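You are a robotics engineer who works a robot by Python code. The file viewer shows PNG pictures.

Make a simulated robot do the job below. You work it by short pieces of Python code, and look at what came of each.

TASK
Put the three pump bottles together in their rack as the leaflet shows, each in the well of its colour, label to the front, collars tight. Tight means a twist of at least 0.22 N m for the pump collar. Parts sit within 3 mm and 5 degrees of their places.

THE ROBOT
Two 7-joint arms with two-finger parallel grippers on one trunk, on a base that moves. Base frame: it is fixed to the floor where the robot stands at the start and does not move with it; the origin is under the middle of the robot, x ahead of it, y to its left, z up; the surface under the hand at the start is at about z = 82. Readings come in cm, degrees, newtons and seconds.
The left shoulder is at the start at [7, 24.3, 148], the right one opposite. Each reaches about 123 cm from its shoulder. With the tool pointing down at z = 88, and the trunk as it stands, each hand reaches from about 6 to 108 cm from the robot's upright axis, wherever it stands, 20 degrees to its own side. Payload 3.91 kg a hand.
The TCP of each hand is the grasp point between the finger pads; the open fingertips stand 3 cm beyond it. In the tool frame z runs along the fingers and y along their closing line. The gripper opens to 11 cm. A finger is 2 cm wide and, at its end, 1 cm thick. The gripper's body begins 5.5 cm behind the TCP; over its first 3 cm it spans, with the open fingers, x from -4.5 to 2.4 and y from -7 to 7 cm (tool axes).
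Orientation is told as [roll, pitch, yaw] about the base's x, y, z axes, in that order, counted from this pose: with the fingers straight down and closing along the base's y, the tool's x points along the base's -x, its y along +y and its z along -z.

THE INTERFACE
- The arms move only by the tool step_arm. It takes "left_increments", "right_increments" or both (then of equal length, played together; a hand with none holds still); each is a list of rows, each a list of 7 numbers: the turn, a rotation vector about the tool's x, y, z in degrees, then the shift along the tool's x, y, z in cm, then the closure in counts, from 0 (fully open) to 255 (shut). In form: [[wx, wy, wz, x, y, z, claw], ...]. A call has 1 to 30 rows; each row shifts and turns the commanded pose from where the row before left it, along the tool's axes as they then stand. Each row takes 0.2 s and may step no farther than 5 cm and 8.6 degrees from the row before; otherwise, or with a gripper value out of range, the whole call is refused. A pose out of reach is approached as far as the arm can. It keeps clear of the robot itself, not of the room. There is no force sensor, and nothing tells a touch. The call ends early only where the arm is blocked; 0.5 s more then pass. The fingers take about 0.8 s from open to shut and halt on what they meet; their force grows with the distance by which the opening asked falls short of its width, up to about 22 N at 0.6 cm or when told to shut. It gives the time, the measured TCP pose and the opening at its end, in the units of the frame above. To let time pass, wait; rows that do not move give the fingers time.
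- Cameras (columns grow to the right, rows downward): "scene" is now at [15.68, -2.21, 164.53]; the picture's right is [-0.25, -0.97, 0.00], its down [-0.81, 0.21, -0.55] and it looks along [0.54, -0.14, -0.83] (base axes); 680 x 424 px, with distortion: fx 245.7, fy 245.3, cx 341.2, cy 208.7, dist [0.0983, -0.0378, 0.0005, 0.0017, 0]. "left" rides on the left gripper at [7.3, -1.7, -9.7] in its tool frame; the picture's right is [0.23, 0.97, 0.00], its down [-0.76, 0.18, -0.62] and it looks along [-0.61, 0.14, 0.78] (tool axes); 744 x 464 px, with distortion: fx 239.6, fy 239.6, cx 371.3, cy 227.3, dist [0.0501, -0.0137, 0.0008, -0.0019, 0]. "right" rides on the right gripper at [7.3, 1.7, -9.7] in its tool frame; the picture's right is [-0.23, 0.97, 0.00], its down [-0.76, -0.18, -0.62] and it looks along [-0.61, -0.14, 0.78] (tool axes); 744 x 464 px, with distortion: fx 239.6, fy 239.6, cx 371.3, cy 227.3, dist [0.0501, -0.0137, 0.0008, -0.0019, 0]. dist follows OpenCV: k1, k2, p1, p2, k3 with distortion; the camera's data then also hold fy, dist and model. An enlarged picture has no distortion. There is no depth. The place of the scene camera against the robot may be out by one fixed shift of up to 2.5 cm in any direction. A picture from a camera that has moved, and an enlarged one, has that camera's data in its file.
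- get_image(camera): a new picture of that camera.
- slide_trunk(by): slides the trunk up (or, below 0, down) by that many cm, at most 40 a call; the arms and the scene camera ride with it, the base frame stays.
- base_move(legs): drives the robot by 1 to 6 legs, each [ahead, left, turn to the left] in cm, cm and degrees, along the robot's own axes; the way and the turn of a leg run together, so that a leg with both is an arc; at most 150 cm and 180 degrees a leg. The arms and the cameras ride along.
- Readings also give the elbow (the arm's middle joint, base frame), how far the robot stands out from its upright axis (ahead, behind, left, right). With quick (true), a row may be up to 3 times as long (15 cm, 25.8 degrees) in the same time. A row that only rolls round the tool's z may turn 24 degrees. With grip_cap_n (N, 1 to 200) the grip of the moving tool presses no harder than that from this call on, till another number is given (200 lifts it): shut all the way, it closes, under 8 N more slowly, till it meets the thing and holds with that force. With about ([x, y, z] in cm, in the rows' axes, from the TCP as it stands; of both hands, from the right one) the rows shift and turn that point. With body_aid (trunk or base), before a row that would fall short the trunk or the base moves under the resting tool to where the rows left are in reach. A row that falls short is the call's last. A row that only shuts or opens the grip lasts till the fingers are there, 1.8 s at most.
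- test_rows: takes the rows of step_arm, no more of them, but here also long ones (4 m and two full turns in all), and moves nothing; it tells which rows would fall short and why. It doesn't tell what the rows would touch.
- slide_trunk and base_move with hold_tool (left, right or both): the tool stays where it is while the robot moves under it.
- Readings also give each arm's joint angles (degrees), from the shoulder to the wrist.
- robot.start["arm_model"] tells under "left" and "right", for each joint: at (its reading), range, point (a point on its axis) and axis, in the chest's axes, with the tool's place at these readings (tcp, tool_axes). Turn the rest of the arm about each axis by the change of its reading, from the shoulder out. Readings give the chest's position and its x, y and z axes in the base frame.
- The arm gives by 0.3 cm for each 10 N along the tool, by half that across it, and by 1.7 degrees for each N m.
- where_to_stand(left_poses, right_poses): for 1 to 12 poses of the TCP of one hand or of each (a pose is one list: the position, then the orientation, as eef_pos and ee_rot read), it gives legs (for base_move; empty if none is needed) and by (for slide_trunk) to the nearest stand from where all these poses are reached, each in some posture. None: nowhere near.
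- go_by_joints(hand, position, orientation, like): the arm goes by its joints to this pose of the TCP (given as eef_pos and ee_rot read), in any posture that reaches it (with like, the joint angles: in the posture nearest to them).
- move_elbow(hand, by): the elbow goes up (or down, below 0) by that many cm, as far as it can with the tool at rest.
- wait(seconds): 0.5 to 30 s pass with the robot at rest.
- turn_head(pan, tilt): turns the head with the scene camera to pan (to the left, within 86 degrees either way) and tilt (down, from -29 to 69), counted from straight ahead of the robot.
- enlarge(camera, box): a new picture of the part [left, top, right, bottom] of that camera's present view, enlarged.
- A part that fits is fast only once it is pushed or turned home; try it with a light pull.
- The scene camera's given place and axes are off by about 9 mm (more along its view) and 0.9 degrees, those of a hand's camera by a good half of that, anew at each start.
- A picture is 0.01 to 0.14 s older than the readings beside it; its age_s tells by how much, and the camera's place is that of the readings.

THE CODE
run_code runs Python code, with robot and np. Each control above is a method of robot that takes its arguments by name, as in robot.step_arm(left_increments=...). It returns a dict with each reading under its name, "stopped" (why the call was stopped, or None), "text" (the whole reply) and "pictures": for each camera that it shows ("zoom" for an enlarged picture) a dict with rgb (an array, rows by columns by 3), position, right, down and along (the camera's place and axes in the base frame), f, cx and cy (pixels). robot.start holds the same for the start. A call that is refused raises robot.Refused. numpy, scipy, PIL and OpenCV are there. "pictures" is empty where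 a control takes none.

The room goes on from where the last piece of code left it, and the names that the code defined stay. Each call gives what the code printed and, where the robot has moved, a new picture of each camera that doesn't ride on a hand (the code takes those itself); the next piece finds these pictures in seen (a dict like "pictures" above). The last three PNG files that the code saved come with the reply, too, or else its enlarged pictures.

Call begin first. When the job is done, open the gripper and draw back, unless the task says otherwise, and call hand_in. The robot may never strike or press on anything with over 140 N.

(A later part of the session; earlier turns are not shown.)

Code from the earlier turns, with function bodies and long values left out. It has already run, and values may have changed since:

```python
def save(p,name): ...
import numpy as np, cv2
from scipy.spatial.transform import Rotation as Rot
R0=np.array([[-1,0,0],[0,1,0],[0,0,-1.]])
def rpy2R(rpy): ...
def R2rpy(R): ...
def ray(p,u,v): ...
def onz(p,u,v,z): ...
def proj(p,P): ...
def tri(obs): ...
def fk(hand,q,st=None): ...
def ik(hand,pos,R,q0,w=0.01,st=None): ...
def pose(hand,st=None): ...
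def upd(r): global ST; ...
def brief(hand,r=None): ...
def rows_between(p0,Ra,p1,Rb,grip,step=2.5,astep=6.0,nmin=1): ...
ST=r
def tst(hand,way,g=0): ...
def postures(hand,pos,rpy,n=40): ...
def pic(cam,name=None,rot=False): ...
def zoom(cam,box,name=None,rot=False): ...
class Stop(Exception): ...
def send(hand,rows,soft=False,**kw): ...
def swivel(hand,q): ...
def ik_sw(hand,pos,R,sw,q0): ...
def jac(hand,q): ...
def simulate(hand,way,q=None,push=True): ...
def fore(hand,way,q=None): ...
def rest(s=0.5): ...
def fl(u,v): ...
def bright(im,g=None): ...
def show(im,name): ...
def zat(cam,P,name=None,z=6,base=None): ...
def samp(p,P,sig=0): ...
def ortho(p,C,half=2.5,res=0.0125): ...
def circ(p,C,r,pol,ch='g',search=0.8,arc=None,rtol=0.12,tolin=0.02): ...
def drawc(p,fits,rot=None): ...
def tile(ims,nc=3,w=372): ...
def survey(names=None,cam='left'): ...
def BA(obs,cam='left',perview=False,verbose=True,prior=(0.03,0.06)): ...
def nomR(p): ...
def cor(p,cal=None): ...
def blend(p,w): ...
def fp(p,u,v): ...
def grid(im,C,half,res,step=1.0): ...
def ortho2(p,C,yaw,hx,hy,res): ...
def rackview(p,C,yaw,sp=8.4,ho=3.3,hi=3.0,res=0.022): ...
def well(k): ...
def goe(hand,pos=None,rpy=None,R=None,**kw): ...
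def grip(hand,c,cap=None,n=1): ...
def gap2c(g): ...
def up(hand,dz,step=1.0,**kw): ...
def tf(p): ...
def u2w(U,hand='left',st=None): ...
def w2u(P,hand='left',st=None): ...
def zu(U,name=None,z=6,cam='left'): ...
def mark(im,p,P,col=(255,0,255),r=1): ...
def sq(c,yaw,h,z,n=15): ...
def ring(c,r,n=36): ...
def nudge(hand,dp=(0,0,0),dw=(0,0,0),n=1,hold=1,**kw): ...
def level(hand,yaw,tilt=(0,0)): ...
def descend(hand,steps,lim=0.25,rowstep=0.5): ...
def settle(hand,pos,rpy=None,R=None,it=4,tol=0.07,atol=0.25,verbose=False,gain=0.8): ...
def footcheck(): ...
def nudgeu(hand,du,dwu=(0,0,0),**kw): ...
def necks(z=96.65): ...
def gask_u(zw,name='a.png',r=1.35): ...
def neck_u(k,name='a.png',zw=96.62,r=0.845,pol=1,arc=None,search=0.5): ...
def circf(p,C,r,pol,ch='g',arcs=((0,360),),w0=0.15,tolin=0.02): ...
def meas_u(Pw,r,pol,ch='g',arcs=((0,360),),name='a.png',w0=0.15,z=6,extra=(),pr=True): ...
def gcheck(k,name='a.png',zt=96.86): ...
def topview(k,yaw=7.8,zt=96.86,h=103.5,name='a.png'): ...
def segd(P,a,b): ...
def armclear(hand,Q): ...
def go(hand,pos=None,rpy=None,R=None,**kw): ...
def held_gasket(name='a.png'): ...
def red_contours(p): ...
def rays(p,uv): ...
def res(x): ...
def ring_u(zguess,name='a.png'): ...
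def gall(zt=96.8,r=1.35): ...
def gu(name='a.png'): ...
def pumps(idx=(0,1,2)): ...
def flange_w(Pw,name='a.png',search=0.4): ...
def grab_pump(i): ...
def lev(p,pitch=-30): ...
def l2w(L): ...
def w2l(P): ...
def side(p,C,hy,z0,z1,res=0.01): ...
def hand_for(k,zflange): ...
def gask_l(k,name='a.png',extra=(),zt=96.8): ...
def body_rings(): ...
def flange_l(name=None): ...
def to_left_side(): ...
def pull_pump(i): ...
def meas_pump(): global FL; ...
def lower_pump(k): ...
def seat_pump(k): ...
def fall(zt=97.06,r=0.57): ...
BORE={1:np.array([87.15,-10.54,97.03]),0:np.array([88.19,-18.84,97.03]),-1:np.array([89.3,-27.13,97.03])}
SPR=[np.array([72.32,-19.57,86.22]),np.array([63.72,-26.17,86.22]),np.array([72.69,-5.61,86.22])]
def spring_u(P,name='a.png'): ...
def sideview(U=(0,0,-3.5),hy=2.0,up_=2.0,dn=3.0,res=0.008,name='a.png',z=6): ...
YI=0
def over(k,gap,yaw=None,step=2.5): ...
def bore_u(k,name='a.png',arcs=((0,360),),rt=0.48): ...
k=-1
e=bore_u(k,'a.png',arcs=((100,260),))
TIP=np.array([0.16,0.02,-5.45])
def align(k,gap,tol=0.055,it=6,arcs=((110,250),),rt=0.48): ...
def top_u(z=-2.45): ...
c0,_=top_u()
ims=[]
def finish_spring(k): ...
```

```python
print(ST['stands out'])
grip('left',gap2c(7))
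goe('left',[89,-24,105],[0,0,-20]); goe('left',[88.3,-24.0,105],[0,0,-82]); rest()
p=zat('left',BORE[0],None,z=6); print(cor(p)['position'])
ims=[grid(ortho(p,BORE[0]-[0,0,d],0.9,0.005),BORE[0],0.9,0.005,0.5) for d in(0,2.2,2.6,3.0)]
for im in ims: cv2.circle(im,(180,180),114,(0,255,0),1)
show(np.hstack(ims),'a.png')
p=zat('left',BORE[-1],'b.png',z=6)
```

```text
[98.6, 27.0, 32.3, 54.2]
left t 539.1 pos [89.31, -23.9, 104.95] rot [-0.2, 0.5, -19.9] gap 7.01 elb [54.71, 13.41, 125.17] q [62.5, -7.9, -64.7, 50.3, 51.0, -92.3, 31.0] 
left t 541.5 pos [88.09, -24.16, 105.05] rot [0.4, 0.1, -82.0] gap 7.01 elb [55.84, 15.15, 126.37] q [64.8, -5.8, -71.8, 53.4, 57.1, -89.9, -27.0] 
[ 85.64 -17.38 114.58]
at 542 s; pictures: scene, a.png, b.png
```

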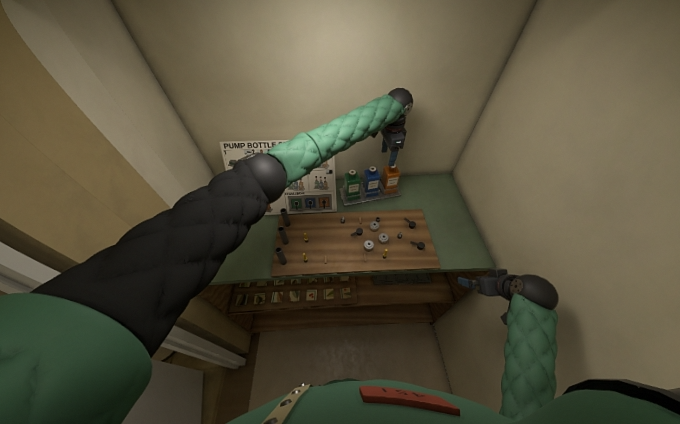

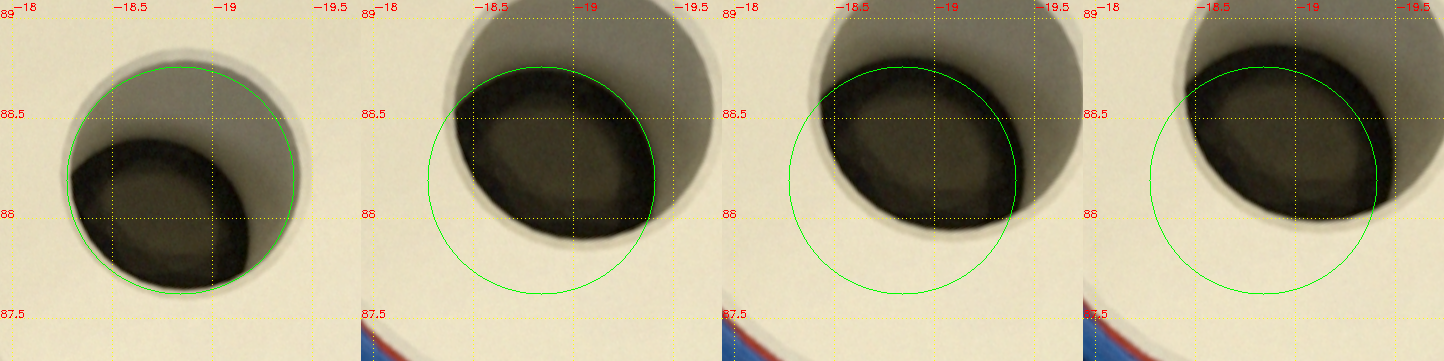

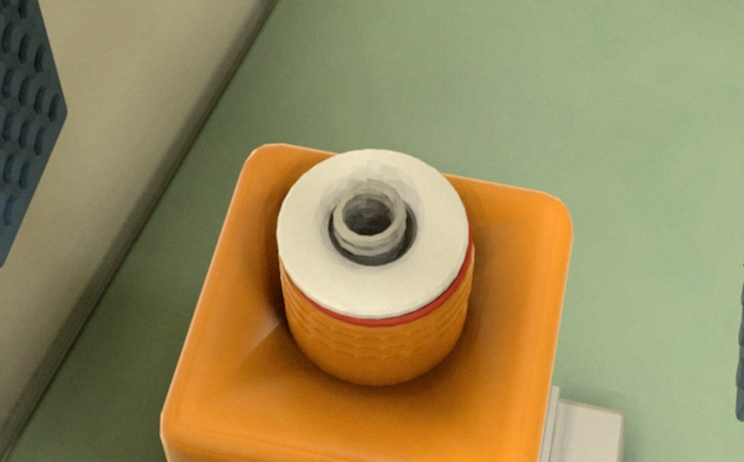

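```python
def pick_spring(i,yaw):
    S=SPR[i]
    goe('left',[S[0],S[1],92],[0,0,yaw]); grip('left',gap2c(2.4)); rest()
    U=w2u(S); p=zu(U-[0,0,0.5],None,z=6); T=tf(p); f=circ(T,U,0.355,1,'g',search=0.7,rtol=0.06,tolin=0.03); print(f['c'],f['r'],f['inl']); assert f['inl']>0.7
    S[:2]=u2w(f['c'])[:2]
    goe('left',[S[0]-0.0,S[1],89.5],[0,0,yaw],step=1); rest(); f=spring_u(S,'b.png')
    nudgeu('left',[(f['c'][0]-0.05)*0.8,(f['c'][1]-0.02)*0.8,88.25-pose('left')[0][2]],n=3,hold=2); rest()
    for j in range(3):
        f=spring_u(S,'c.png'); e=f['c']-[0.05,0.02,-2.35]
        if abs(e[1])<0.06 and np.abs(e).max()<0.17: break
        nudgeu('left',0.7*e); rest()
    g=grip('left',255,cap=6); rest(); print(g); assert 0.8<g<1.1
    zt=S[2]-pose('left')[0][2]
    nudge('left',[0,0,2],n=5); nudge('left',[0,0,3],n=3); rest()
    p=zu([0,0,-4],None,z=6); T=tf(p); f=circ(T,[0.05,0,zt],0.35,1,'g',search=0.3,rtol=0.06,tolin=0.03); print('held top',f['c'],f['r'],f['inl'])
    show(np.hstack([bright(p['rgb'][::-1,::-1]),cv2.resize(side(T,f['c'],1.2,-6.8,-1.0,0.0125),(193,462))]),'b.png')
    return f['c']
def show_right(U=(0,0,-3.5),zt=90.5,**kw):
    goe('left',[60,-36,96],[0,0,-70],quiet=True); goe('left',[55,-44,zt+1.5],[0,0,-90],quiet=True); goe('left',[54,-45.3,zt],[0,0,-90],step=1); rest()
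    return sideview(U,**kw)
goe('left',[76,-26,103],[0,0,-30])
c=pick_spring(1,0)
show_right()
```

```text
left t 544.2 pos [75.85, -26.13, 103.13] rot [-0.1, -0.1, -30.1] gap 7.01 elb [51.5, 18.45, 117.99] q [54.7, -2.5, -68.2, 72.7, 48.9, -97.6, 35.0] 
left t 546.2 pos [63.75, -26.06, 91.96] rot [-0.1, 0.1, 0.1] gap 7.01 elb [42.88, 20.12, 107.88] q [40.7, -0.8, -69.0, 81.6, 37.5, -97.2, 69.1] 
[ 0.19 -0.48 -5.93] 0.3540691520152329 0.8222222222222222
left t 551.8 pos [63.99, -26.64, 89.41] rot [-0.1, -0.2, 0.3] gap 2.5 elb [42.69, 19.32, 107.51] q [40.0, -1.6, -69.5, 78.8, 36.3, -94.9, 68.3] 
spring top, hand frame [-0.11  0.05 -3.52] pred [-0.07  0.14 -3.52] r 0.350 inl 0.88
spring top, hand frame [ 0.12  0.09 -2.57] pred [-0.04  0.07 -2.57] r 0.357 inl 0.91
spring top, hand frame [ 0.1  -0.03 -2.41] pred [ 0.02 -0.03 -2.41] r 0.356 inl 0.92
0.96
held top [ 0.08  0.04 -2.43] 0.3499306423972392 0.9555555555555556
left t 564.9 pos [54.1, -45.23, 90.48] rot [-0.1, -0.1, -89.8] gap 0.96 elb [45.44, 4.33, 115.57] q [49.8, -17.6, -88.8, 65.6, 49.3, -85.9, -5.8] 
[ 54.07 -45.26  87.01] [ 31.85 -45.5   92.77]
at 565 s; pictures: scene, c.png, b.png, a.png
```

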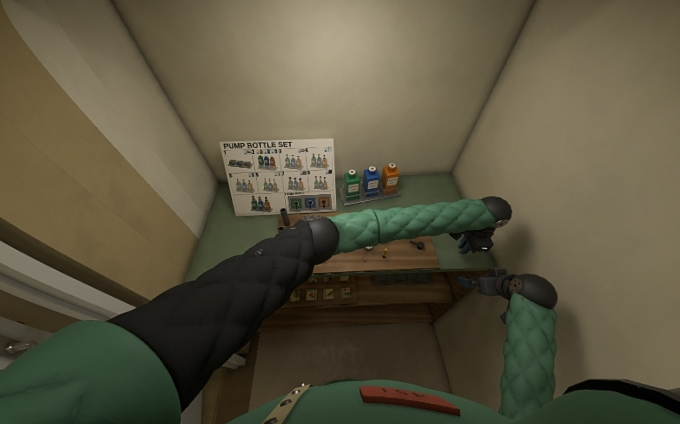

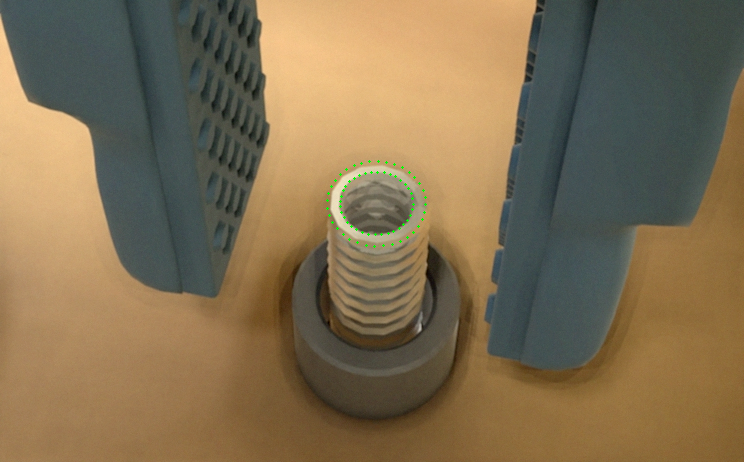

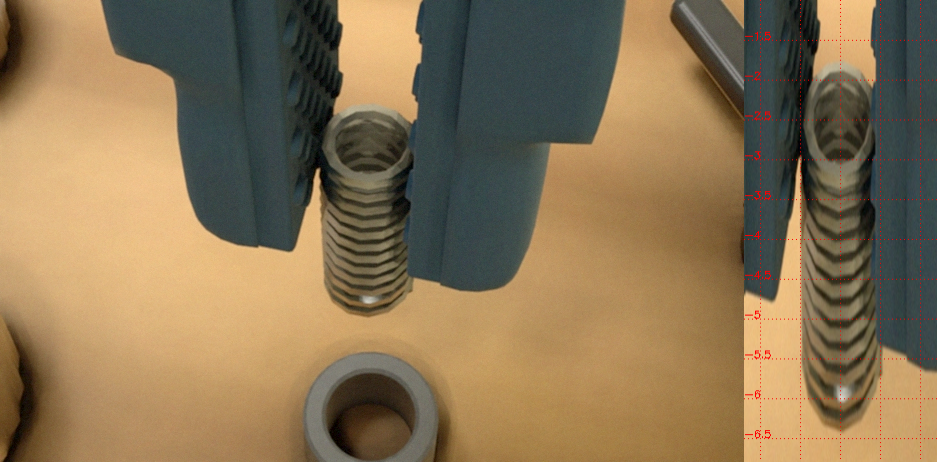

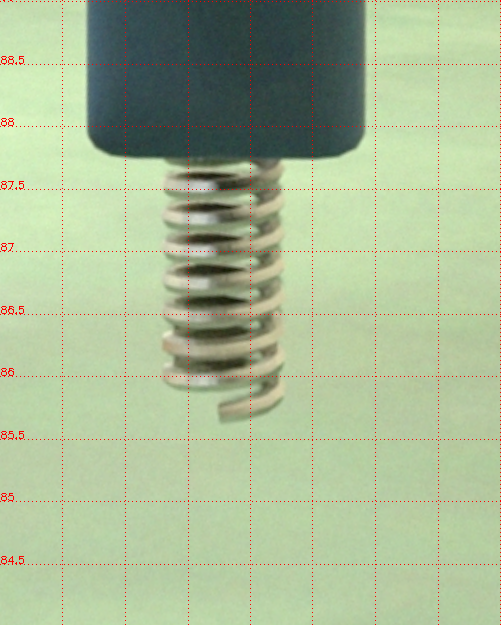

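```python
TIP=np.array([0.0,0.03,-5.33])
def top_u(z=None):
    z=TIP[2]+3.0
    p=zu([0.1,0,-4.0],None,z=6); T=tf(p); f=circ(T,[TIP[0],0,z],0.35,1,'g',search=0.3,rtol=0.06,tolin=0.03); print('    top',f['c'],'%.2f'%f['inl']); return f['c'],bright(p['rgb'][::-1,::-1])
def enter_spring(k):
    goe('left',[58,-40,96],[0,0,-80],quiet=True); goe('left',[76,BORE[k][1]-3,105.5],[0,0,-20],quiet=True)
    over(k,2.5); e=bore_u(k,'b.png',arcs=((70,290),))
    nudgeu('left',[e[0]*.8,e[1]*.8,-1.9],n=3,hold=2); rest()
    ok=align(k,0.25); print('aligned',ok)
    if not ok: return False
    c0,_=top_u(); ims=[]
    for i in range(4):
        c=descend('left',[0.25],lim=0.3); c1,im=top_u(); ims.append(im)
        if c or np.abs(c1-c0).max()>0.06: print('RESIST'); ok=False; break
    show(tile(ims,2,600),'b.png'); return ok
print(enter_spring(0))
```

```text
left t 571.7 pos [88.18, -19.11, 104.99] rot [-0.1, 0.1, 0.0] gap 0.96 elb [54.09, 18.42, 121.65] q [58.6, -2.8, -60.4, 59.3, 47.3, -96.2, 51.1] 
bore [ 0.1   0.24 -7.97] inl 1.00 rim [0.11 0.24] inl 0.96 pred [0.03 0.24] ERR [ 0.1   0.21 -2.64]
bore [-0.01  0.06 -5.99] inl 0.96 rim [-0.01  0.06] inl 0.94 pred [-0.07  0.05] ERR [-0.01  0.03 -0.66]
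bore [-0.03 -0.06 -5.55] inl 0.83 rim [-0.02 -0.06] inl 0.88 pred [-0.07  0.03] ERR [-0.03 -0.09 -0.22]
bore [ 0.06  0.03 -5.61] inl 0.79 rim [0.06 0.03] inl 0.86 pred [ 0.08 -0.13] ERR [ 0.06  0.   -0.28]
bore [ 0.01  0.04 -5.62] inl 0.83 rim [0.02 0.04] inl 0.86 pred [ 0.04 -0.12] ERR [ 0.01  0.01 -0.29]
aligned True
    top [ 0.02  0.02 -2.33] 0.99
  cmd z 102.40 [ 88.22 -18.84 102.42] [-0.1, 0.1, 0.0] lag 0.02 0.96
    top [ 0.02  0.02 -2.33] 0.99
  cmd z 102.17 [ 88.21 -18.85 102.05] [-0.1, 0.1, 0.0] lag -0.12 0.96
    top [ 0.02  0.02 -2.33] 0.99
  cmd z 101.80 [ 88.2  -18.89 101.9 ] [-0.1, 0.1, 0.0] lag 0.10 0.96
    top [ 0.02  0.02 -2.33] 0.99
  cmd z 101.65 [ 88.33 -18.87 101.63] [-0.1, 0.1, 0.0] lag -0.02 0.96
    top [ 0.02  0.02 -2.33] 0.99
True
at 580 s; pictures: scene, a.png, b.png
```

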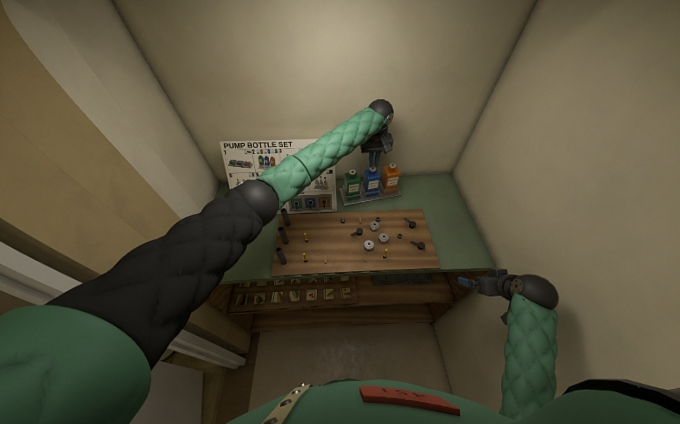

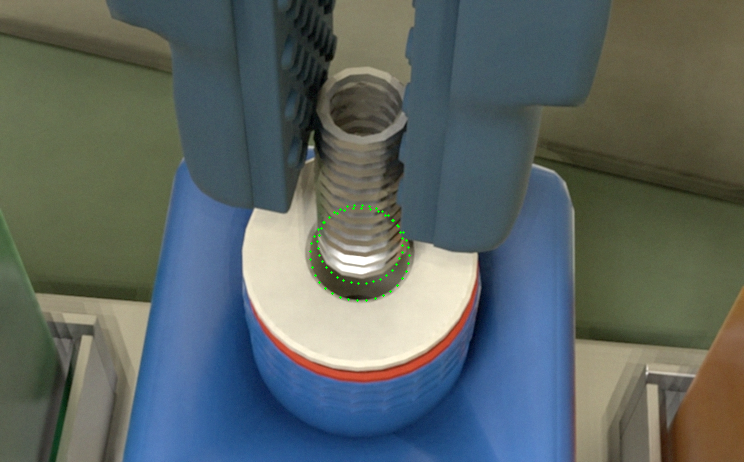

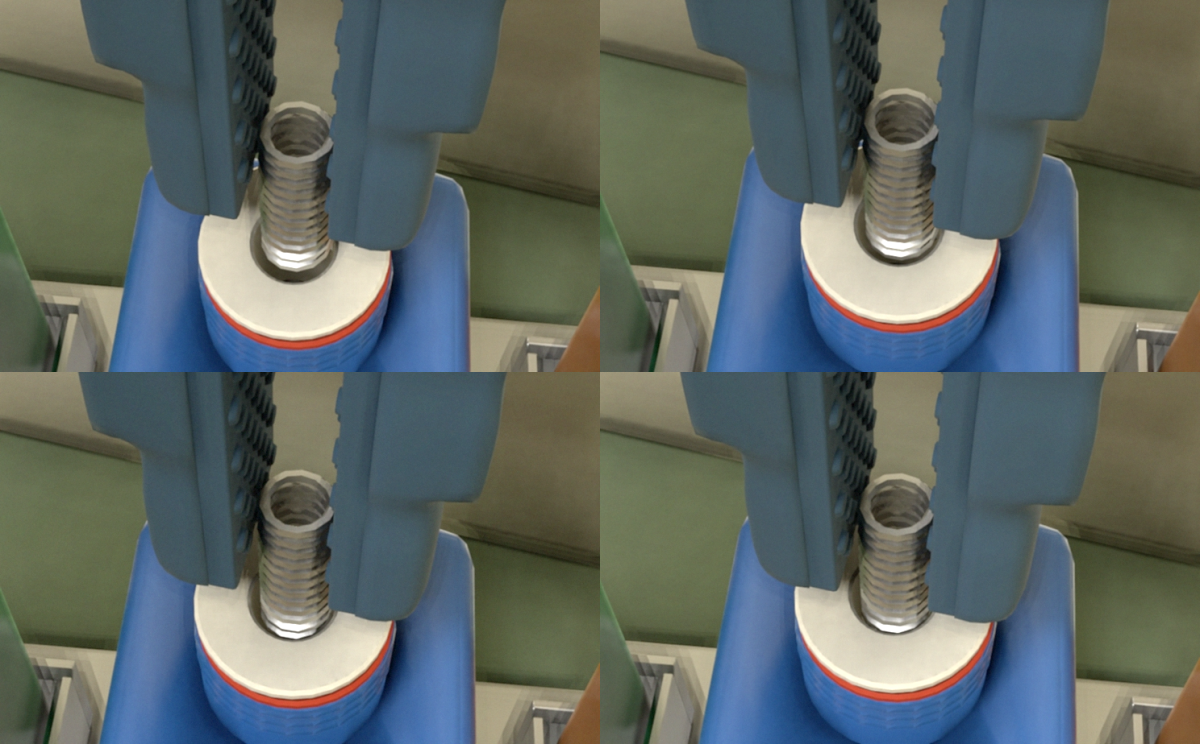

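```python
def finish_spring(k):
    z=pose('left')[0][2]; d=z-100.25
    c=descend('left',[d/2,d/2],lim=0.3,rowstep=0.4); c1,im=top_u()
    assert not c
    grip('left',gap2c(3.0)); rest(1.0); p=zat('left',BORE[k],None,z=6); up('left',4,step=1); return bright(p['rgb'][::-1,::-1])
im=finish_spring(0)
goe('left',[76,-10,103],[0,0,0])
SPR[2][:2]+=[0.1,0.4]
c=pick_spring(2,0)
show_right(); show(im,'c.png')
```

```text
cmd z 100.94 [ 88.3  -18.9  100.83] [-0.1, 0.1, 0.0] lag -0.11 0.96
  cmd z 100.25 [ 88.05 -18.86 100.27] [-0.1, 0.1, 0.0] lag 0.02 0.96
    top [ 0.01  0.02 -2.33] 0.98
left t 584.4 pos [88.17, -18.9, 104.4] rot [-0.1, 0.2, 0.0] gap 3.04 elb [53.41, 18.21, 121.39] q [58.3, -2.8, -60.6, 58.9, 47.3, -95.7, 50.8] 
left t 586.3 pos [75.98, -10.24, 102.89] rot [-0.1, 0.1, 0.0] gap 3.04 elb [48.67, 31.73, 114.01] q [49.1, 11.4, -61.5, 87.1, 48.0, -102.1, 60.6] 
left t 587.8 pos [72.81, -4.93, 92.02] rot [-0.1, -0.1, 0.0] gap 3.04 elb [43.85, 36.3, 110.03] q [42.5, 16.5, -64.0, 87.8, 44.2, -94.3, 58.5] 
[ 0.28 -0.34 -6.13] 0.3597539401621272 0.9555555555555556
left t 590.0 pos [73.21, -5.22, 89.52] rot [0.1, 0.0, 0.1] gap 2.44 elb [43.63, 35.77, 109.34] q [41.8, 15.6, -64.5, 85.0, 43.3, -92.3, 57.4] 
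spring top, hand frame [-0.11  0.05 -3.6 ] pred [-0.12 -0.01 -3.6 ] r 0.357 inl 0.96
spring top, hand frame [ 0.14 -0.   -2.56] pred [ 0.04  0.03 -2.56] r 0.357 inl 0.96
spring top, hand frame [ 0.11  0.07 -2.34] pred [ 0.11  0.05 -2.34] r 0.355 inl 0.96
0.94
held top [ 0.14  0.04 -2.35] 0.3487849753816879 0.9555555555555556
left t 603.9 pos [53.99, -45.24, 90.6] rot [-0.1, 0.0, -90.3] gap 0.94 elb [45.74, 4.01, 115.43] q [49.9, -17.6, -89.1, 65.7, 49.6, -86.1, -5.9] 
[ 53.99 -45.25  87.12] [ 31.85 -45.5   92.77]
at 604 s; pictures: scene, b.png, a.png, c.png
```

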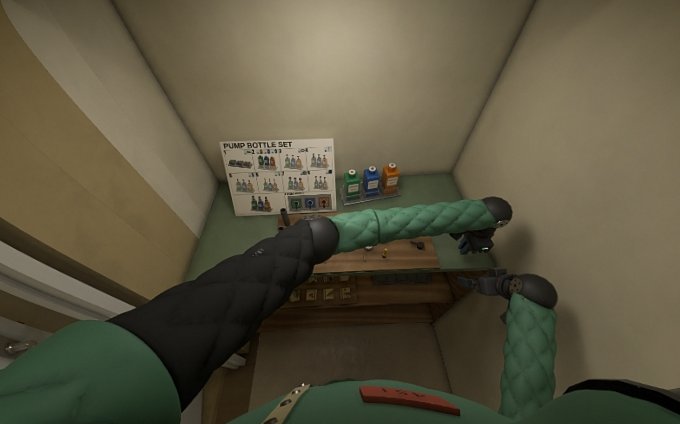

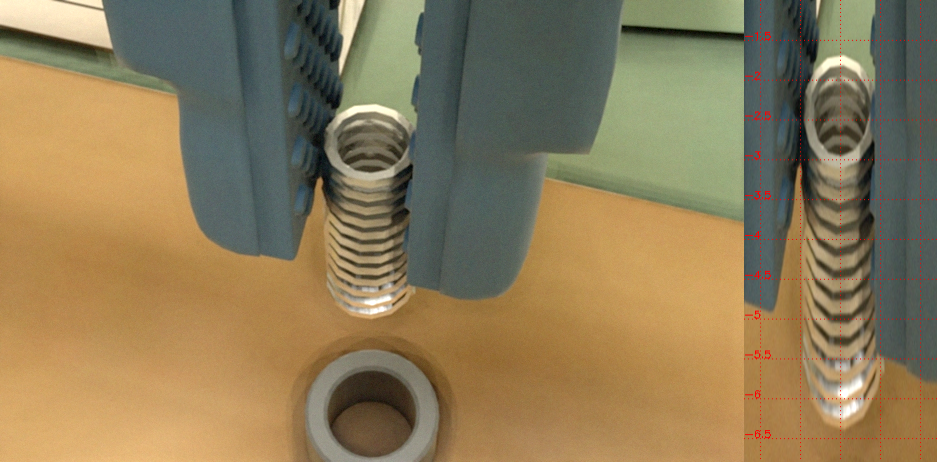

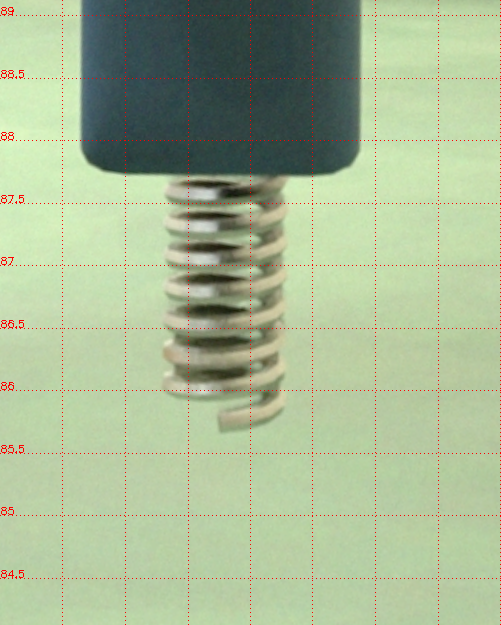

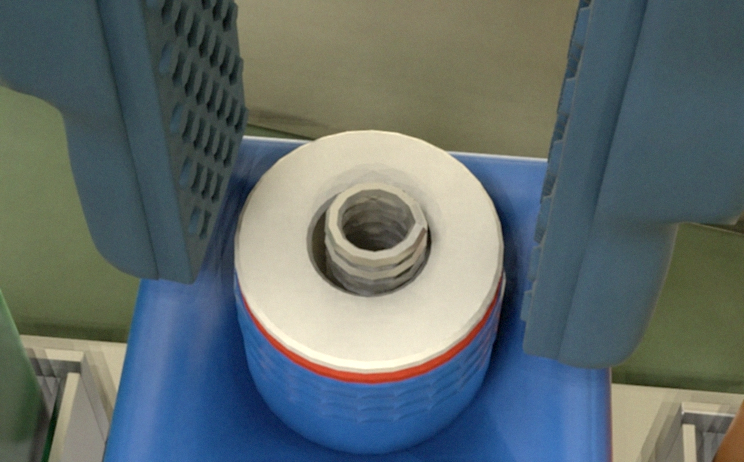

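```python
TIP=np.array([0.04,0.03,-5.27])
ok=enter_spring(1); print(ok)
if ok: show(finish_spring(1),'c.png')
```

```text
left t 610.3 pos [86.88, -10.41, 104.54] rot [-0.2, -0.1, -0.2] gap 0.94 elb [52.85, 27.15, 119.59] q [55.9, 6.3, -60.2, 70.0, 49.0, -97.9, 51.2] 
bore [ 0.28 -0.01 -7.49] inl 1.00 rim [ 0.29 -0.  ] inl 1.00 pred [ 0.26 -0.1 ] ERR [ 0.24 -0.04 -2.22]
bore [-0.09 -0.14 -5.56] inl 0.83 rim [-0.07 -0.13] inl 0.90 pred [-0.11 -0.2 ] ERR [-0.13 -0.17 -0.29]
bore [ 0.07  0.   -5.64] inl 0.91 rim [0.08 0.01] inl 0.85 pred [ 0.02 -0.08] ERR [ 0.03 -0.03 -0.37]
aligned True
    top [ 0.09  0.02 -2.27] 0.98
  cmd z 102.42 [ 87.22 -10.53 102.45] [-0.1, -0.2, -0.3] lag 0.03 0.93
    top [ 0.09  0.03 -2.27] 0.97
  cmd z 102.20 [ 87.09 -10.49 102.2 ] [-0.1, -0.2, -0.3] lag 0.00 0.93
    top [ 0.09  0.03 -2.27] 0.96
  cmd z 101.95 [ 87.   -10.55 101.87] [-0.1, -0.2, -0.3] lag -0.08 0.93
    top [ 0.09  0.02 -2.27] 0.94
  cmd z 101.62 [ 87.02 -10.65 101.7 ] [-0.1, -0.2, -0.3] lag 0.08 0.93
    top [ 0.09  0.02 -2.27] 0.97
True
  cmd z 100.97 [ 87.21 -10.42 100.94] [-0.1, -0.2, -0.3] lag -0.03 0.93
  cmd z 100.25 [ 87.09 -10.51 100.25] [-0.1, -0.2, -0.3] lag 0.00 0.93
    top [ 0.09  0.02 -2.27] 0.96
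left t 620.9 pos [87.03, -10.6, 104.23] rot [-0.1, -0.1, -0.2] gap 3.04 elb [52.71, 26.66, 118.97] q [55.5, 5.9, -59.7, 69.4, 48.2, -97.9, 50.7]
at 621 s; pictures: scene, a.png, b.png, c.png
```

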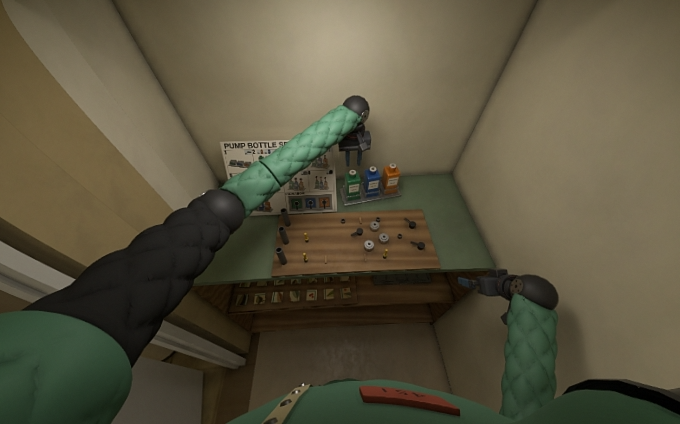

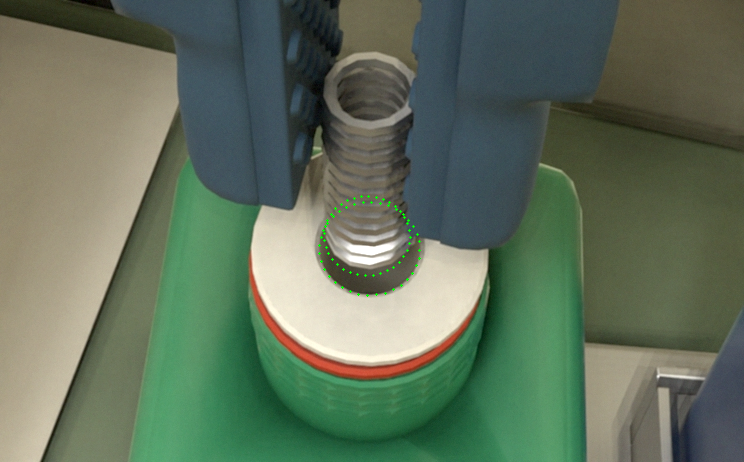

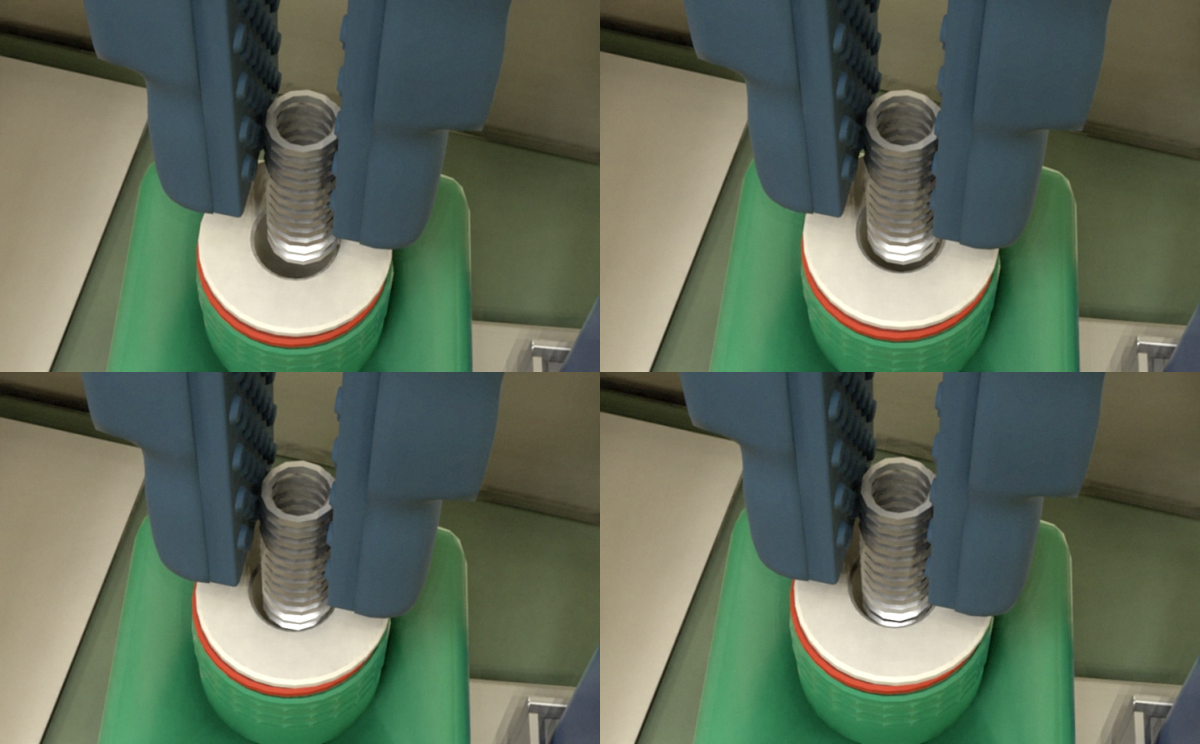

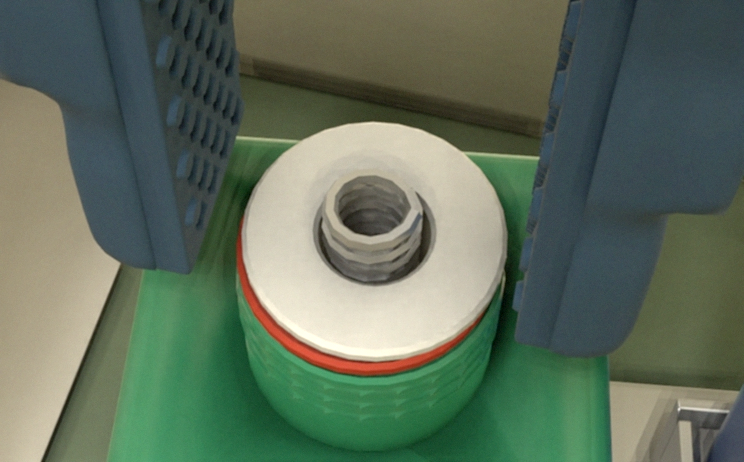

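```python
PIS=[np.array([55.9,-19.1,88.0]),np.array([57,9,88.0]),np.array([65,8.7,88.0])]
obs=[];ims=[]
goe('left',[72,-18,103],[0,0,0])
for pos,rpy in [((55,-19,95),(0,0,0)),((56,-18,95),(0,0,-80)),((53,-17,93),(0,-25,-20))]:
    goe('left',pos,rpy); rest(); p=zat('left',PIS[0]-[0,0,1.5],None,z=6); f=circ(p,PIS[0],0.38,-1,'lg',search=0.7,rtol=0.15); print(f['c'],f['r'],f['inl'])
    obs.append((cor(p),*f['uv'])); ims.append(drawc(p,[(f['c'],f['r'])]))
X,e=tri(obs); print(X,e)
show(tile(ims,3,440),'a.png'); show(side(p,X,1.3,82,89,0.01),'b.png')
```

```text
left t 622.8 pos [72.01, -17.82, 103.07] rot [0.1, -0.3, 0.2] gap 3.04 elb [48.44, 26.26, 113.46] q [48.5, 5.4, -63.7, 86.7, 45.5, -103.5, 65.9] 
left t 625.0 pos [55.04, -19.17, 94.87] rot [0.1, 0.1, -0.2] gap 3.04 elb [40.71, 28.58, 105.89] q [37.4, 8.1, -71.2, 100.2, 38.8, -103.1, 76.3] 
[ 56.11 -19.01  88.  ] 0.4080464648261651 0.8333333333333334
left t 628.6 pos [55.99, -17.95, 95.17] rot [-0.4, -0.1, -80.2] gap 3.04 elb [49.06, 31.8, 115.0] q [51.8, 12.1, -86.0, 100.4, 52.4, -91.9, 6.2] 
[ 55.92 -19.19  88.  ] 0.4124216915464982 0.6888888888888889
left t 631.6 pos [53.04, -17.03, 93.0] rot [0.3, -24.9, -20.1] gap 3.04 elb [38.28, 34.95, 104.79] q [34.8, 15.2, -79.1, 109.9, 15.1, -88.8, 62.5] 
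[ 56.37 -19.14  88.  ] 0.4269193972039618 0.9666666666666667
[ 55.9  -19.02  88.37] [0.04 0.03 0.02]
at 632 s; pictures: scene, a.png, b.png
```

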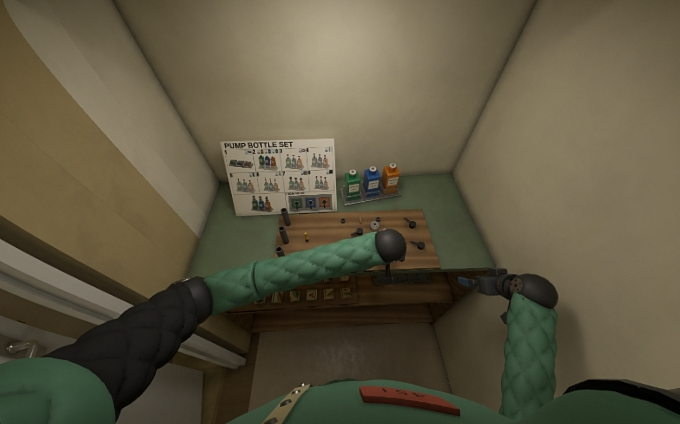

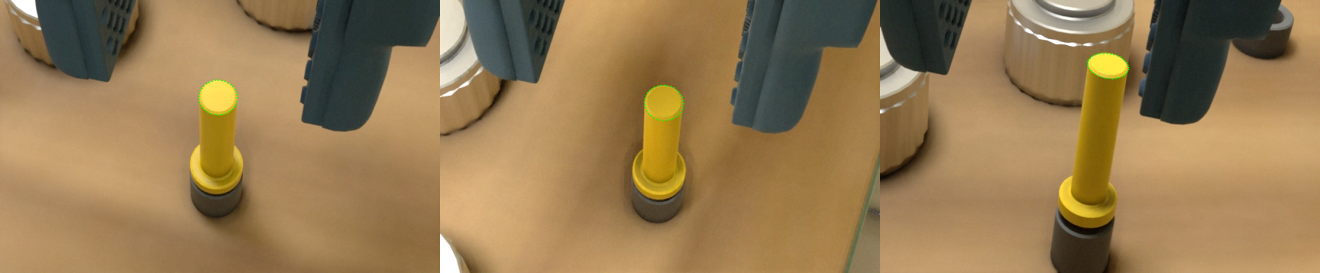

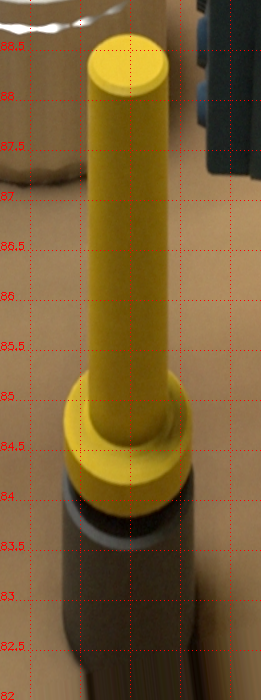

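```python
PIS[0]=np.array([55.9,-19.02,88.37]); PIS[1][2]=PIS[2][2]=88.37
PIT=-15; QL=Rot.from_euler('y',PIT,degrees=True).as_matrix(); RP=[0,PIT,0]
_lev0=lev
def lev(p): return _lev0(p,PIT)
def nudgel(d,**kw): return nudgeu('left',QL.T@np.array(d,float),**kw)
PT=QL@np.array([0.15,0,-1.85]); print(PT)
def stem_l(Pw,name='a.png',search=0.5):
    C=w2l(Pw); p=zat('left',Pw-[0,0,1.2],None,z=6); L=lev(p); f=circ(L,C,0.385,-1,'lg',search=search,rtol=0.08)
    show(drawc(L,[(f['c'],f['r'])]),name); print('stem top',f['c'],'pred',C,'r %.3f inl %.2f'%(f['r'],f['inl'])); return f
def reach_piston(i):
    S=PIS[i]
    goe('left',S-PT+[0,0,3.0],RP); grip('left',gap2c(2.4)); rest(); f=stem_l(S,search=0.9); assert f['inl']>0.6
    S[:2]=l2w(f['c'])[:2]
    goe('left',S-PT,RP,step=0.8); rest()
    for j in range(4):
        f=stem_l(S,'c.png'); e=f['c']-PT
        if abs(e[1])<0.05 and np.abs(e).max()<0.17: break
        nudgel(0.7*e); rest()
def lift_piston(i):
    g=grip('left',255,cap=8); rest(); print(g); assert 0.6<g<0.9
    F=stem_l(PIS[i],'c.png')['c']
    nudge('left',[0,0,2],n=5); nudge('left',[0,0,1.5],n=2); rest()
    p=zat('left',l2w(F-[0,0,3]),None,z=5); L=lev(p)
    show(np.hstack([bright(p['rgb'][::-1,::-1]),cv2.resize(side(L,F,1.2,F[2]-6.6,F[2]+0.6,0.0125),(154,462))]),'b.png'); return F
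reach_piston(0); F=lift_piston(0)
```

```text
[ 0.62  0.   -1.75]
left t 633.4 pos [55.19, -19.02, 93.11] rot [0.0, -15.0, 0.1] gap 3.04 elb [37.17, 28.52, 102.87] q [32.4, 8.5, -71.7, 102.9, 19.3, -99.7, 74.4] 
stem top [ 0.87  0.12 -4.77] pred [ 0.63  0.14 -4.77] r 0.362 inl 0.91
left t 635.7 pos [55.56, -18.81, 89.98] rot [-0.3, -15.1, 0.3] gap 2.46 elb [35.85, 29.13, 102.71] q [31.4, 8.9, -72.1, 100.5, 18.1, -96.4, 73.8] 
stem top [ 0.33 -0.17 -1.61] pred [ 0.61 -0.21 -1.61] r 0.350 inl 1.00
stem top [ 0.84 -0.05 -1.88] pred [ 0.94 -0.14 -1.88] r 0.358 inl 0.97
stem top [ 0.66 -0.01 -1.78] pred [ 0.76 -0.06 -1.78] r 0.358 inl 1.00
0.69
stem top [ 0.7   0.04 -1.8 ] pred [ 0.76 -0.08 -1.8 ] r 0.343 inl 0.51
at 643 s; pictures: scene, a.png, c.png, b.png
```

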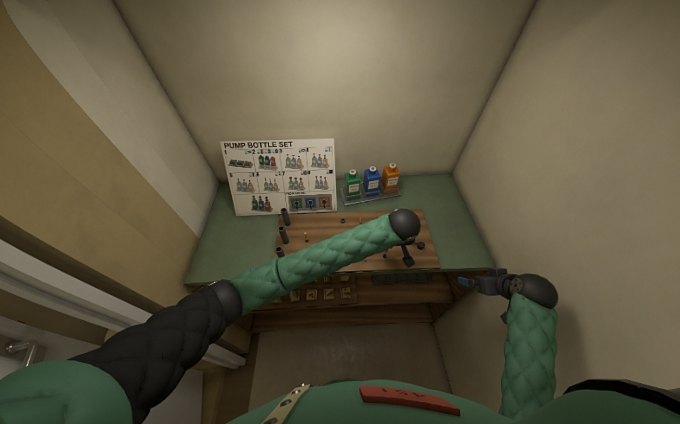

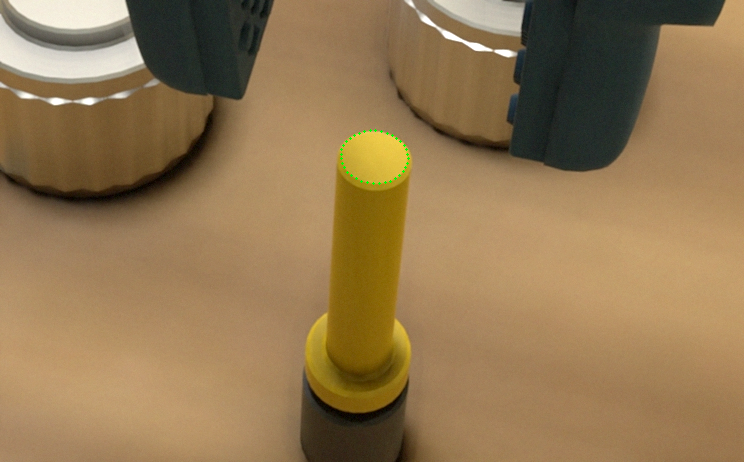

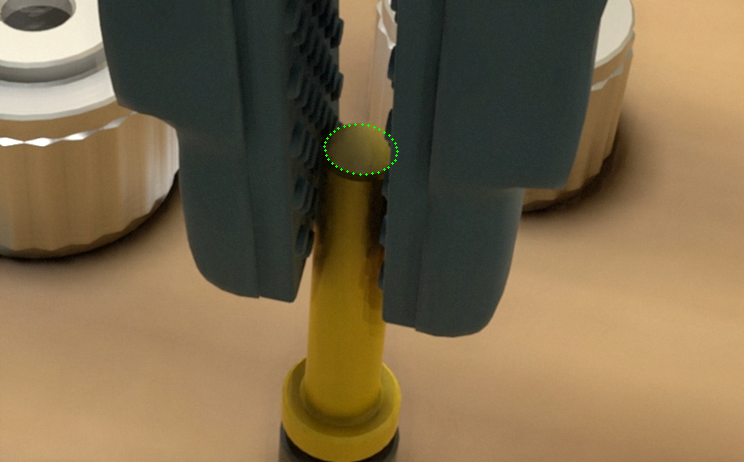

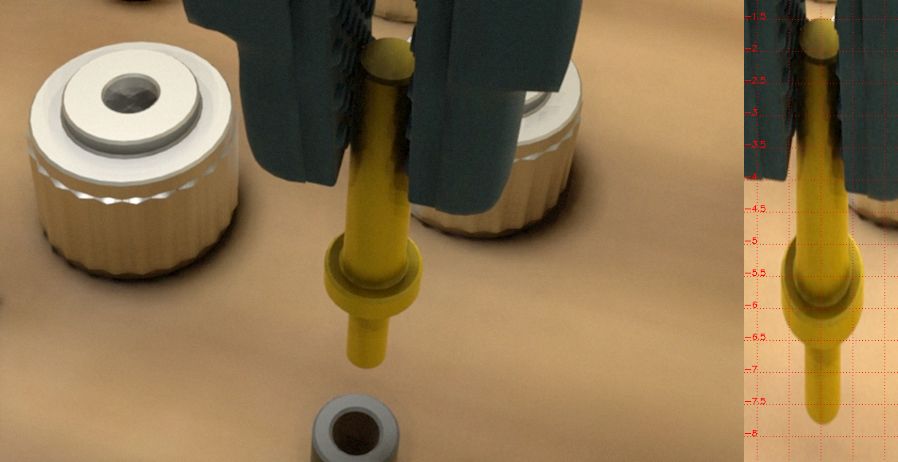

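```python
def show_right_l(zt=91.3):
    goe('left',[58,-34,97],[0,PIT,-60],quiet=True); goe('left',[55,-43,zt+2],[0,PIT,-90],quiet=True); goe('left',[54,-44.7,zt],[0,PIT,-90],step=1); rest()
    P=l2w([0.7,0,-4.7]); ps=zat('right',P,None,z=6); im=side(ps,P,2.0,P[2]-3.3,P[2]+2.8,0.008)
    # overlay of the finger's outline as the readings give it
    c=cor(ps);d=P-c['position'];d[2]=0;d/=np.linalg.norm(d);e=np.array([-d[1],d[0],0])
    def to_px(Q):
        o=c['position'];t=((P-o)@d)/((Q-o)@d);X=o+t*(Q-o);return (2.0-(X-P)@e)/0.008,(P[2]+2.8-X[2])/0.008
    g=ST['left_finger_gap']/2
    for U in [(x,-g-0.9,z) for x in(-1,1) for z in(-3,-2.5,-2,-1.5)]:
        u,v=to_px(u2w(U)); cv2.circle(im,(int(u),int(v)),2,(0,255,0),-1)
    for Lp in [(0.7,0,z) for z in(-3,-4,-5,-6,-7.3)]:
        u,v=to_px(l2w(Lp)); cv2.circle(im,(int(u),int(v)),2,(0,0,255),-1)
    show(im,'a.png'); brief('left'); return ps
ps=show_right_l()
```

```text
left t 648.2 pos [53.83, -44.66, 91.39] rot [-0.4, -15.3, -89.7] gap 0.69 elb [46.06, 9.96, 113.07] q [47.8, -11.2, -86.5, 74.6, 48.3, -74.3, -5.3] 
left t 648.7 pos [53.83, -44.64, 91.4] rot [-0.3, -15.3, -89.7] gap 0.69 elb [45.96, 10.15, 113.03] q [47.8, -11.1, -86.5, 74.7, 48.3, -74.3, -5.2]
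at 649 s; pictures: scene, a.png
```

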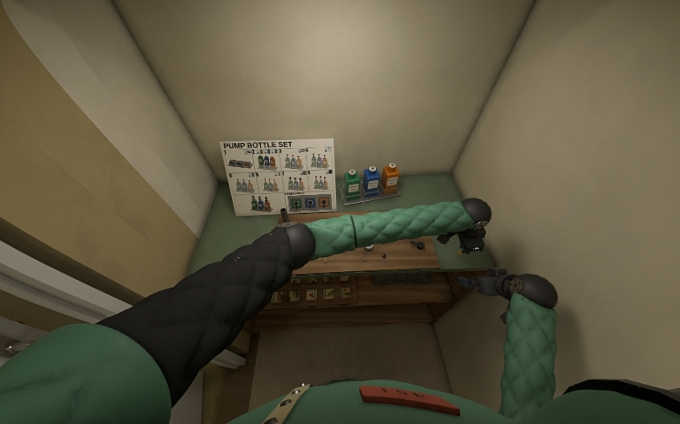

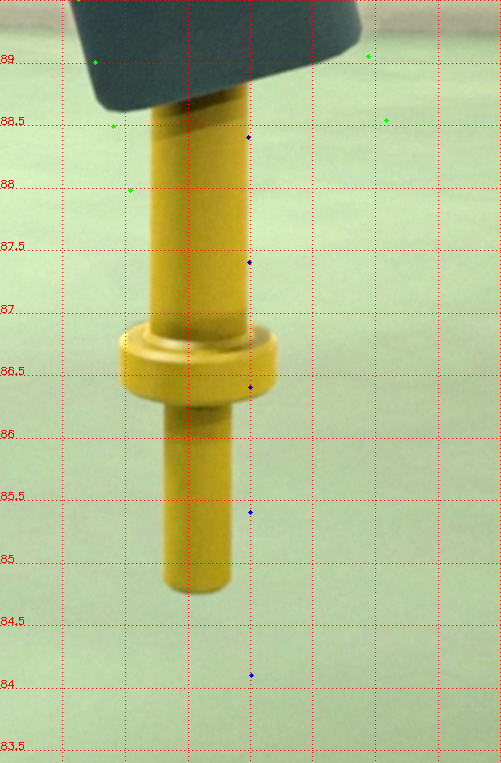

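```python
p=zat('left',l2w([0.48,0,-6.8]),None,z=6); L=lev(p); f=circf(L,[0.48,0,-7.12],0.27,-1,'yel',arcs=((85,275),),w0=0.15); print(f['c'],f['inl']); im0=drawc(L,[(f['c'],0.27)])
goe('left',[58,-38,98],[0,PIT,-80],quiet=True); goe('left',[76,-32,108],[0,0,-82],quiet=True)
SOFF={}; ims=[im0[:,140:604]]
def spring_off(k):
    goe('left',BORE[k]+[2.0,-5.5,10.5],[0,0,-82],quiet=True); rest()
    p=zat('left',BORE[k],None,z=6); fr=circf(p,BORE[k]-[0,0,0.05],1.35,-1,'g',w0=0.2); fs=circ(p,np.r_[fr['c'][:2],97.48],0.35,1,'g',search=0.2,rtol=0.05,tolin=0.03)
    SOFF[k]=fs['c'][:2]-fr['c'][:2]; print(k,'rim',fr['c'],'%.2f'%fr['inl'],'spring',fs['c'],'r %.3f %.2f'%(fs['r'],fs['inl']),'off',SOFF[k],'cam',cor(p)['position']-BORE[k])
    ims.append(drawc(p,[(fr['c'],1.35),(fs['c'],fs['r'])])[:,140:604])
BORE[-1][0]=89.3
for k in(-1,0,1):
    if k==-1:
        goe('left',[89.8,-32.6,107.5],[0,0,-82],quiet=True); rest()
        p=zat('left',BORE[k],None,z=6); fr=circf(p,BORE[k]-[0,0,0.05],1.35,-1,'g',w0=0.2); fs=circ(p,np.r_[fr['c'][:2],97.48],0.35,1,'g',search=0.2,rtol=0.05,tolin=0.03)
        SOFF[k]=fs['c'][:2]-fr['c'][:2]; print(k,'rim',fr['c'],'%.2f'%fr['inl'],'spring',fs['c'],'r %.3f %.2f'%(fs['r'],fs['inl']),'off',SOFF[k],'cam',cor(p)['position']-BORE[k],ST['stands out'])
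        ims.append(drawc(p,[(fr['c'],1.35),(fs['c'],fs['r'])])[:,140:604])
    else: spring_off(k)
show(tile(ims,2,464),'a.png')
```

```text
[ 0.51 -0.   -7.12] 1.0
-1 rim [ 89.27 -27.25  96.98] 1.00 spring [ 89.32 -27.2   97.48] r 0.359 0.83 off [0.05 0.05] cam [-1.87  1.29 20.07] [95.7, 27.0, 32.3, 54.2]
0 rim [ 88.12 -18.81  96.98] 0.95 spring [ 88.09 -18.89  97.48] r 0.382 0.88 off [-0.02 -0.08] cam [-0.33  1.49 20.24]
1 rim [ 87.09 -10.64  96.98] 1.00 spring [ 87.1  -10.62  97.48] r 0.381 0.98 off [0.   0.03] cam [-0.43  1.08 19.99]
at 659 s; pictures: scene, a.png
```

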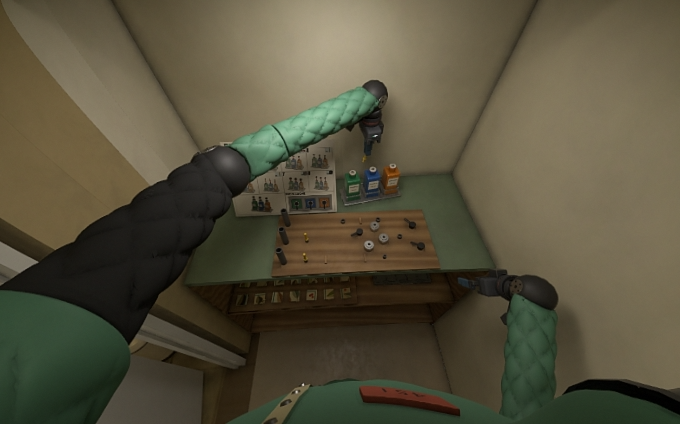

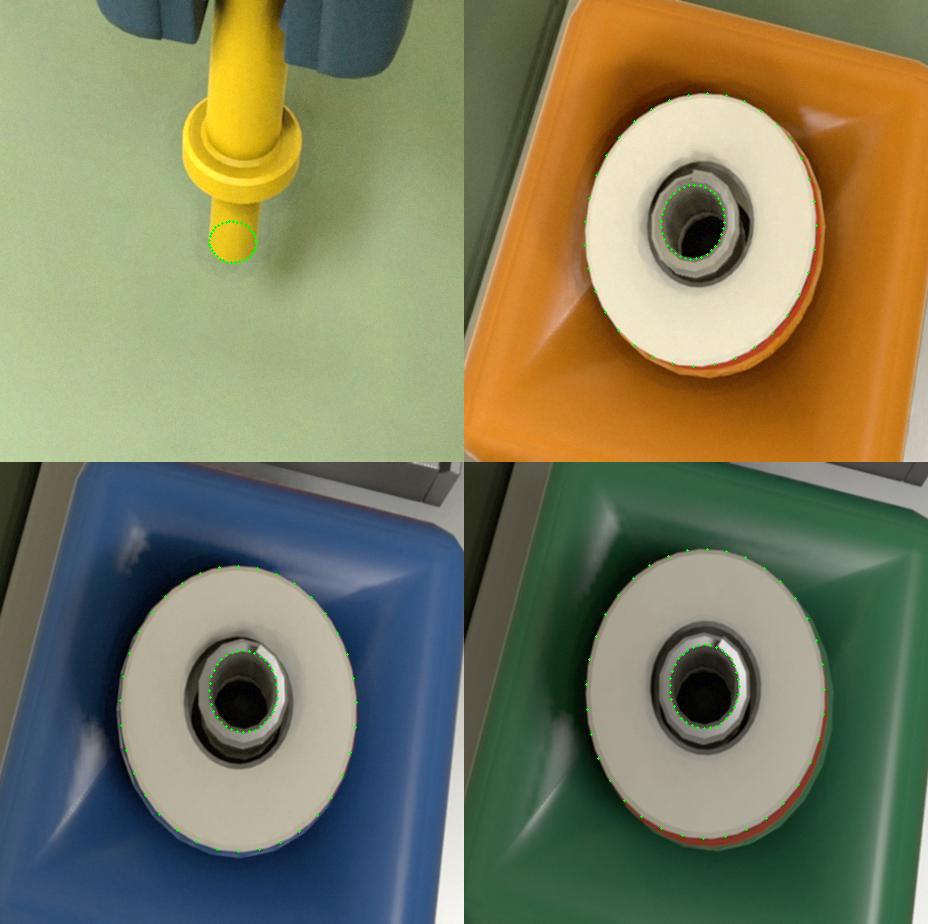

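```python
TIPL=np.array([0.49,0.0,-7.14]); ZS=97.55
def mouth_l(k,name='a.png'):
    C=w2l(BORE[k]); p=zat('left',BORE[k]+[0,0,0.8],None,z=6); L=lev(p)
    f=circf(L,C,0.571,1,'g',arcs=((100,260),),w0=0.15); f2=circf(L,f['c']-[0,0,0.0],1.30,-1,'g',arcs=((60,300),),w0=0.07)
    M=f['c']+np.r_[SOFF[k],ZS-97.03]
    show(drawc(L,[(f['c'],0.571),(f2['c'],1.30),(M,0.36),(TIPL,0.27)]),name); e=M-TIPL
    print('bore',f['c'],'inl %.2f'%f['inl'],'rim',f2['c'][:2],'inl %.2f'%f2['inl'],'pred',C[:2],'ERR',e); return e
def align_l(k,gap,tol=0.05,it=7):
    for i in range(it):
        e=mouth_l(k); dz=e[2]+gap
        if np.abs(e[:2]).max()<tol and abs(dz)<0.15: return True
        nudgel([e[0]*.7*(abs(e[0])>0.03),e[1]*.7*(abs(e[1])>0.03),dz*0.8*(abs(dz)>0.08)],hold=1); rest()
    return False
k=-1
goe('left',[84,-20,109],[0,-5,-40]); goe('left',np.r_[BORE[k][:2]+SOFF[k],ZS+2.5]-TIPL,RP); rest(); e=mouth_l(k,'b.png')
nudgel([e[0]*.8,e[1]*.8,e[2]+0.7],n=3,hold=2); rest(); e=mouth_l(k,'c.png')
```

```text
left t 661.0 pos [83.9, -20.18, 108.79] rot [-0.1, -4.9, -40.4] gap 0.69 elb [55.59, 23.51, 123.8] q [62.3, 2.9, -69.2, 72.0, 55.6, -92.8, 21.0] 
left t 662.8 pos [89.08, -26.81, 107.32] rot [0.2, -14.8, 0.2] gap 0.69 elb [54.49, 14.33, 123.87] q [61.9, -6.8, -67.4, 59.1, 39.8, -87.4, 58.2] 
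bore [  0.19  -0.41 -10.29] inl 0.76 rim [ 0.13 -0.43] inl 0.62 pred [ 0.27 -0.4 ] ERR [-0.25 -0.36 -2.63]
bore [ 0.47 -0.07 -8.48] inl 0.78 rim [ 0.4  -0.09] inl 0.60 pred [0.56 0.01] ERR [ 0.03 -0.02 -0.82]
at 665 s; pictures: scene, b.png, c.png
```

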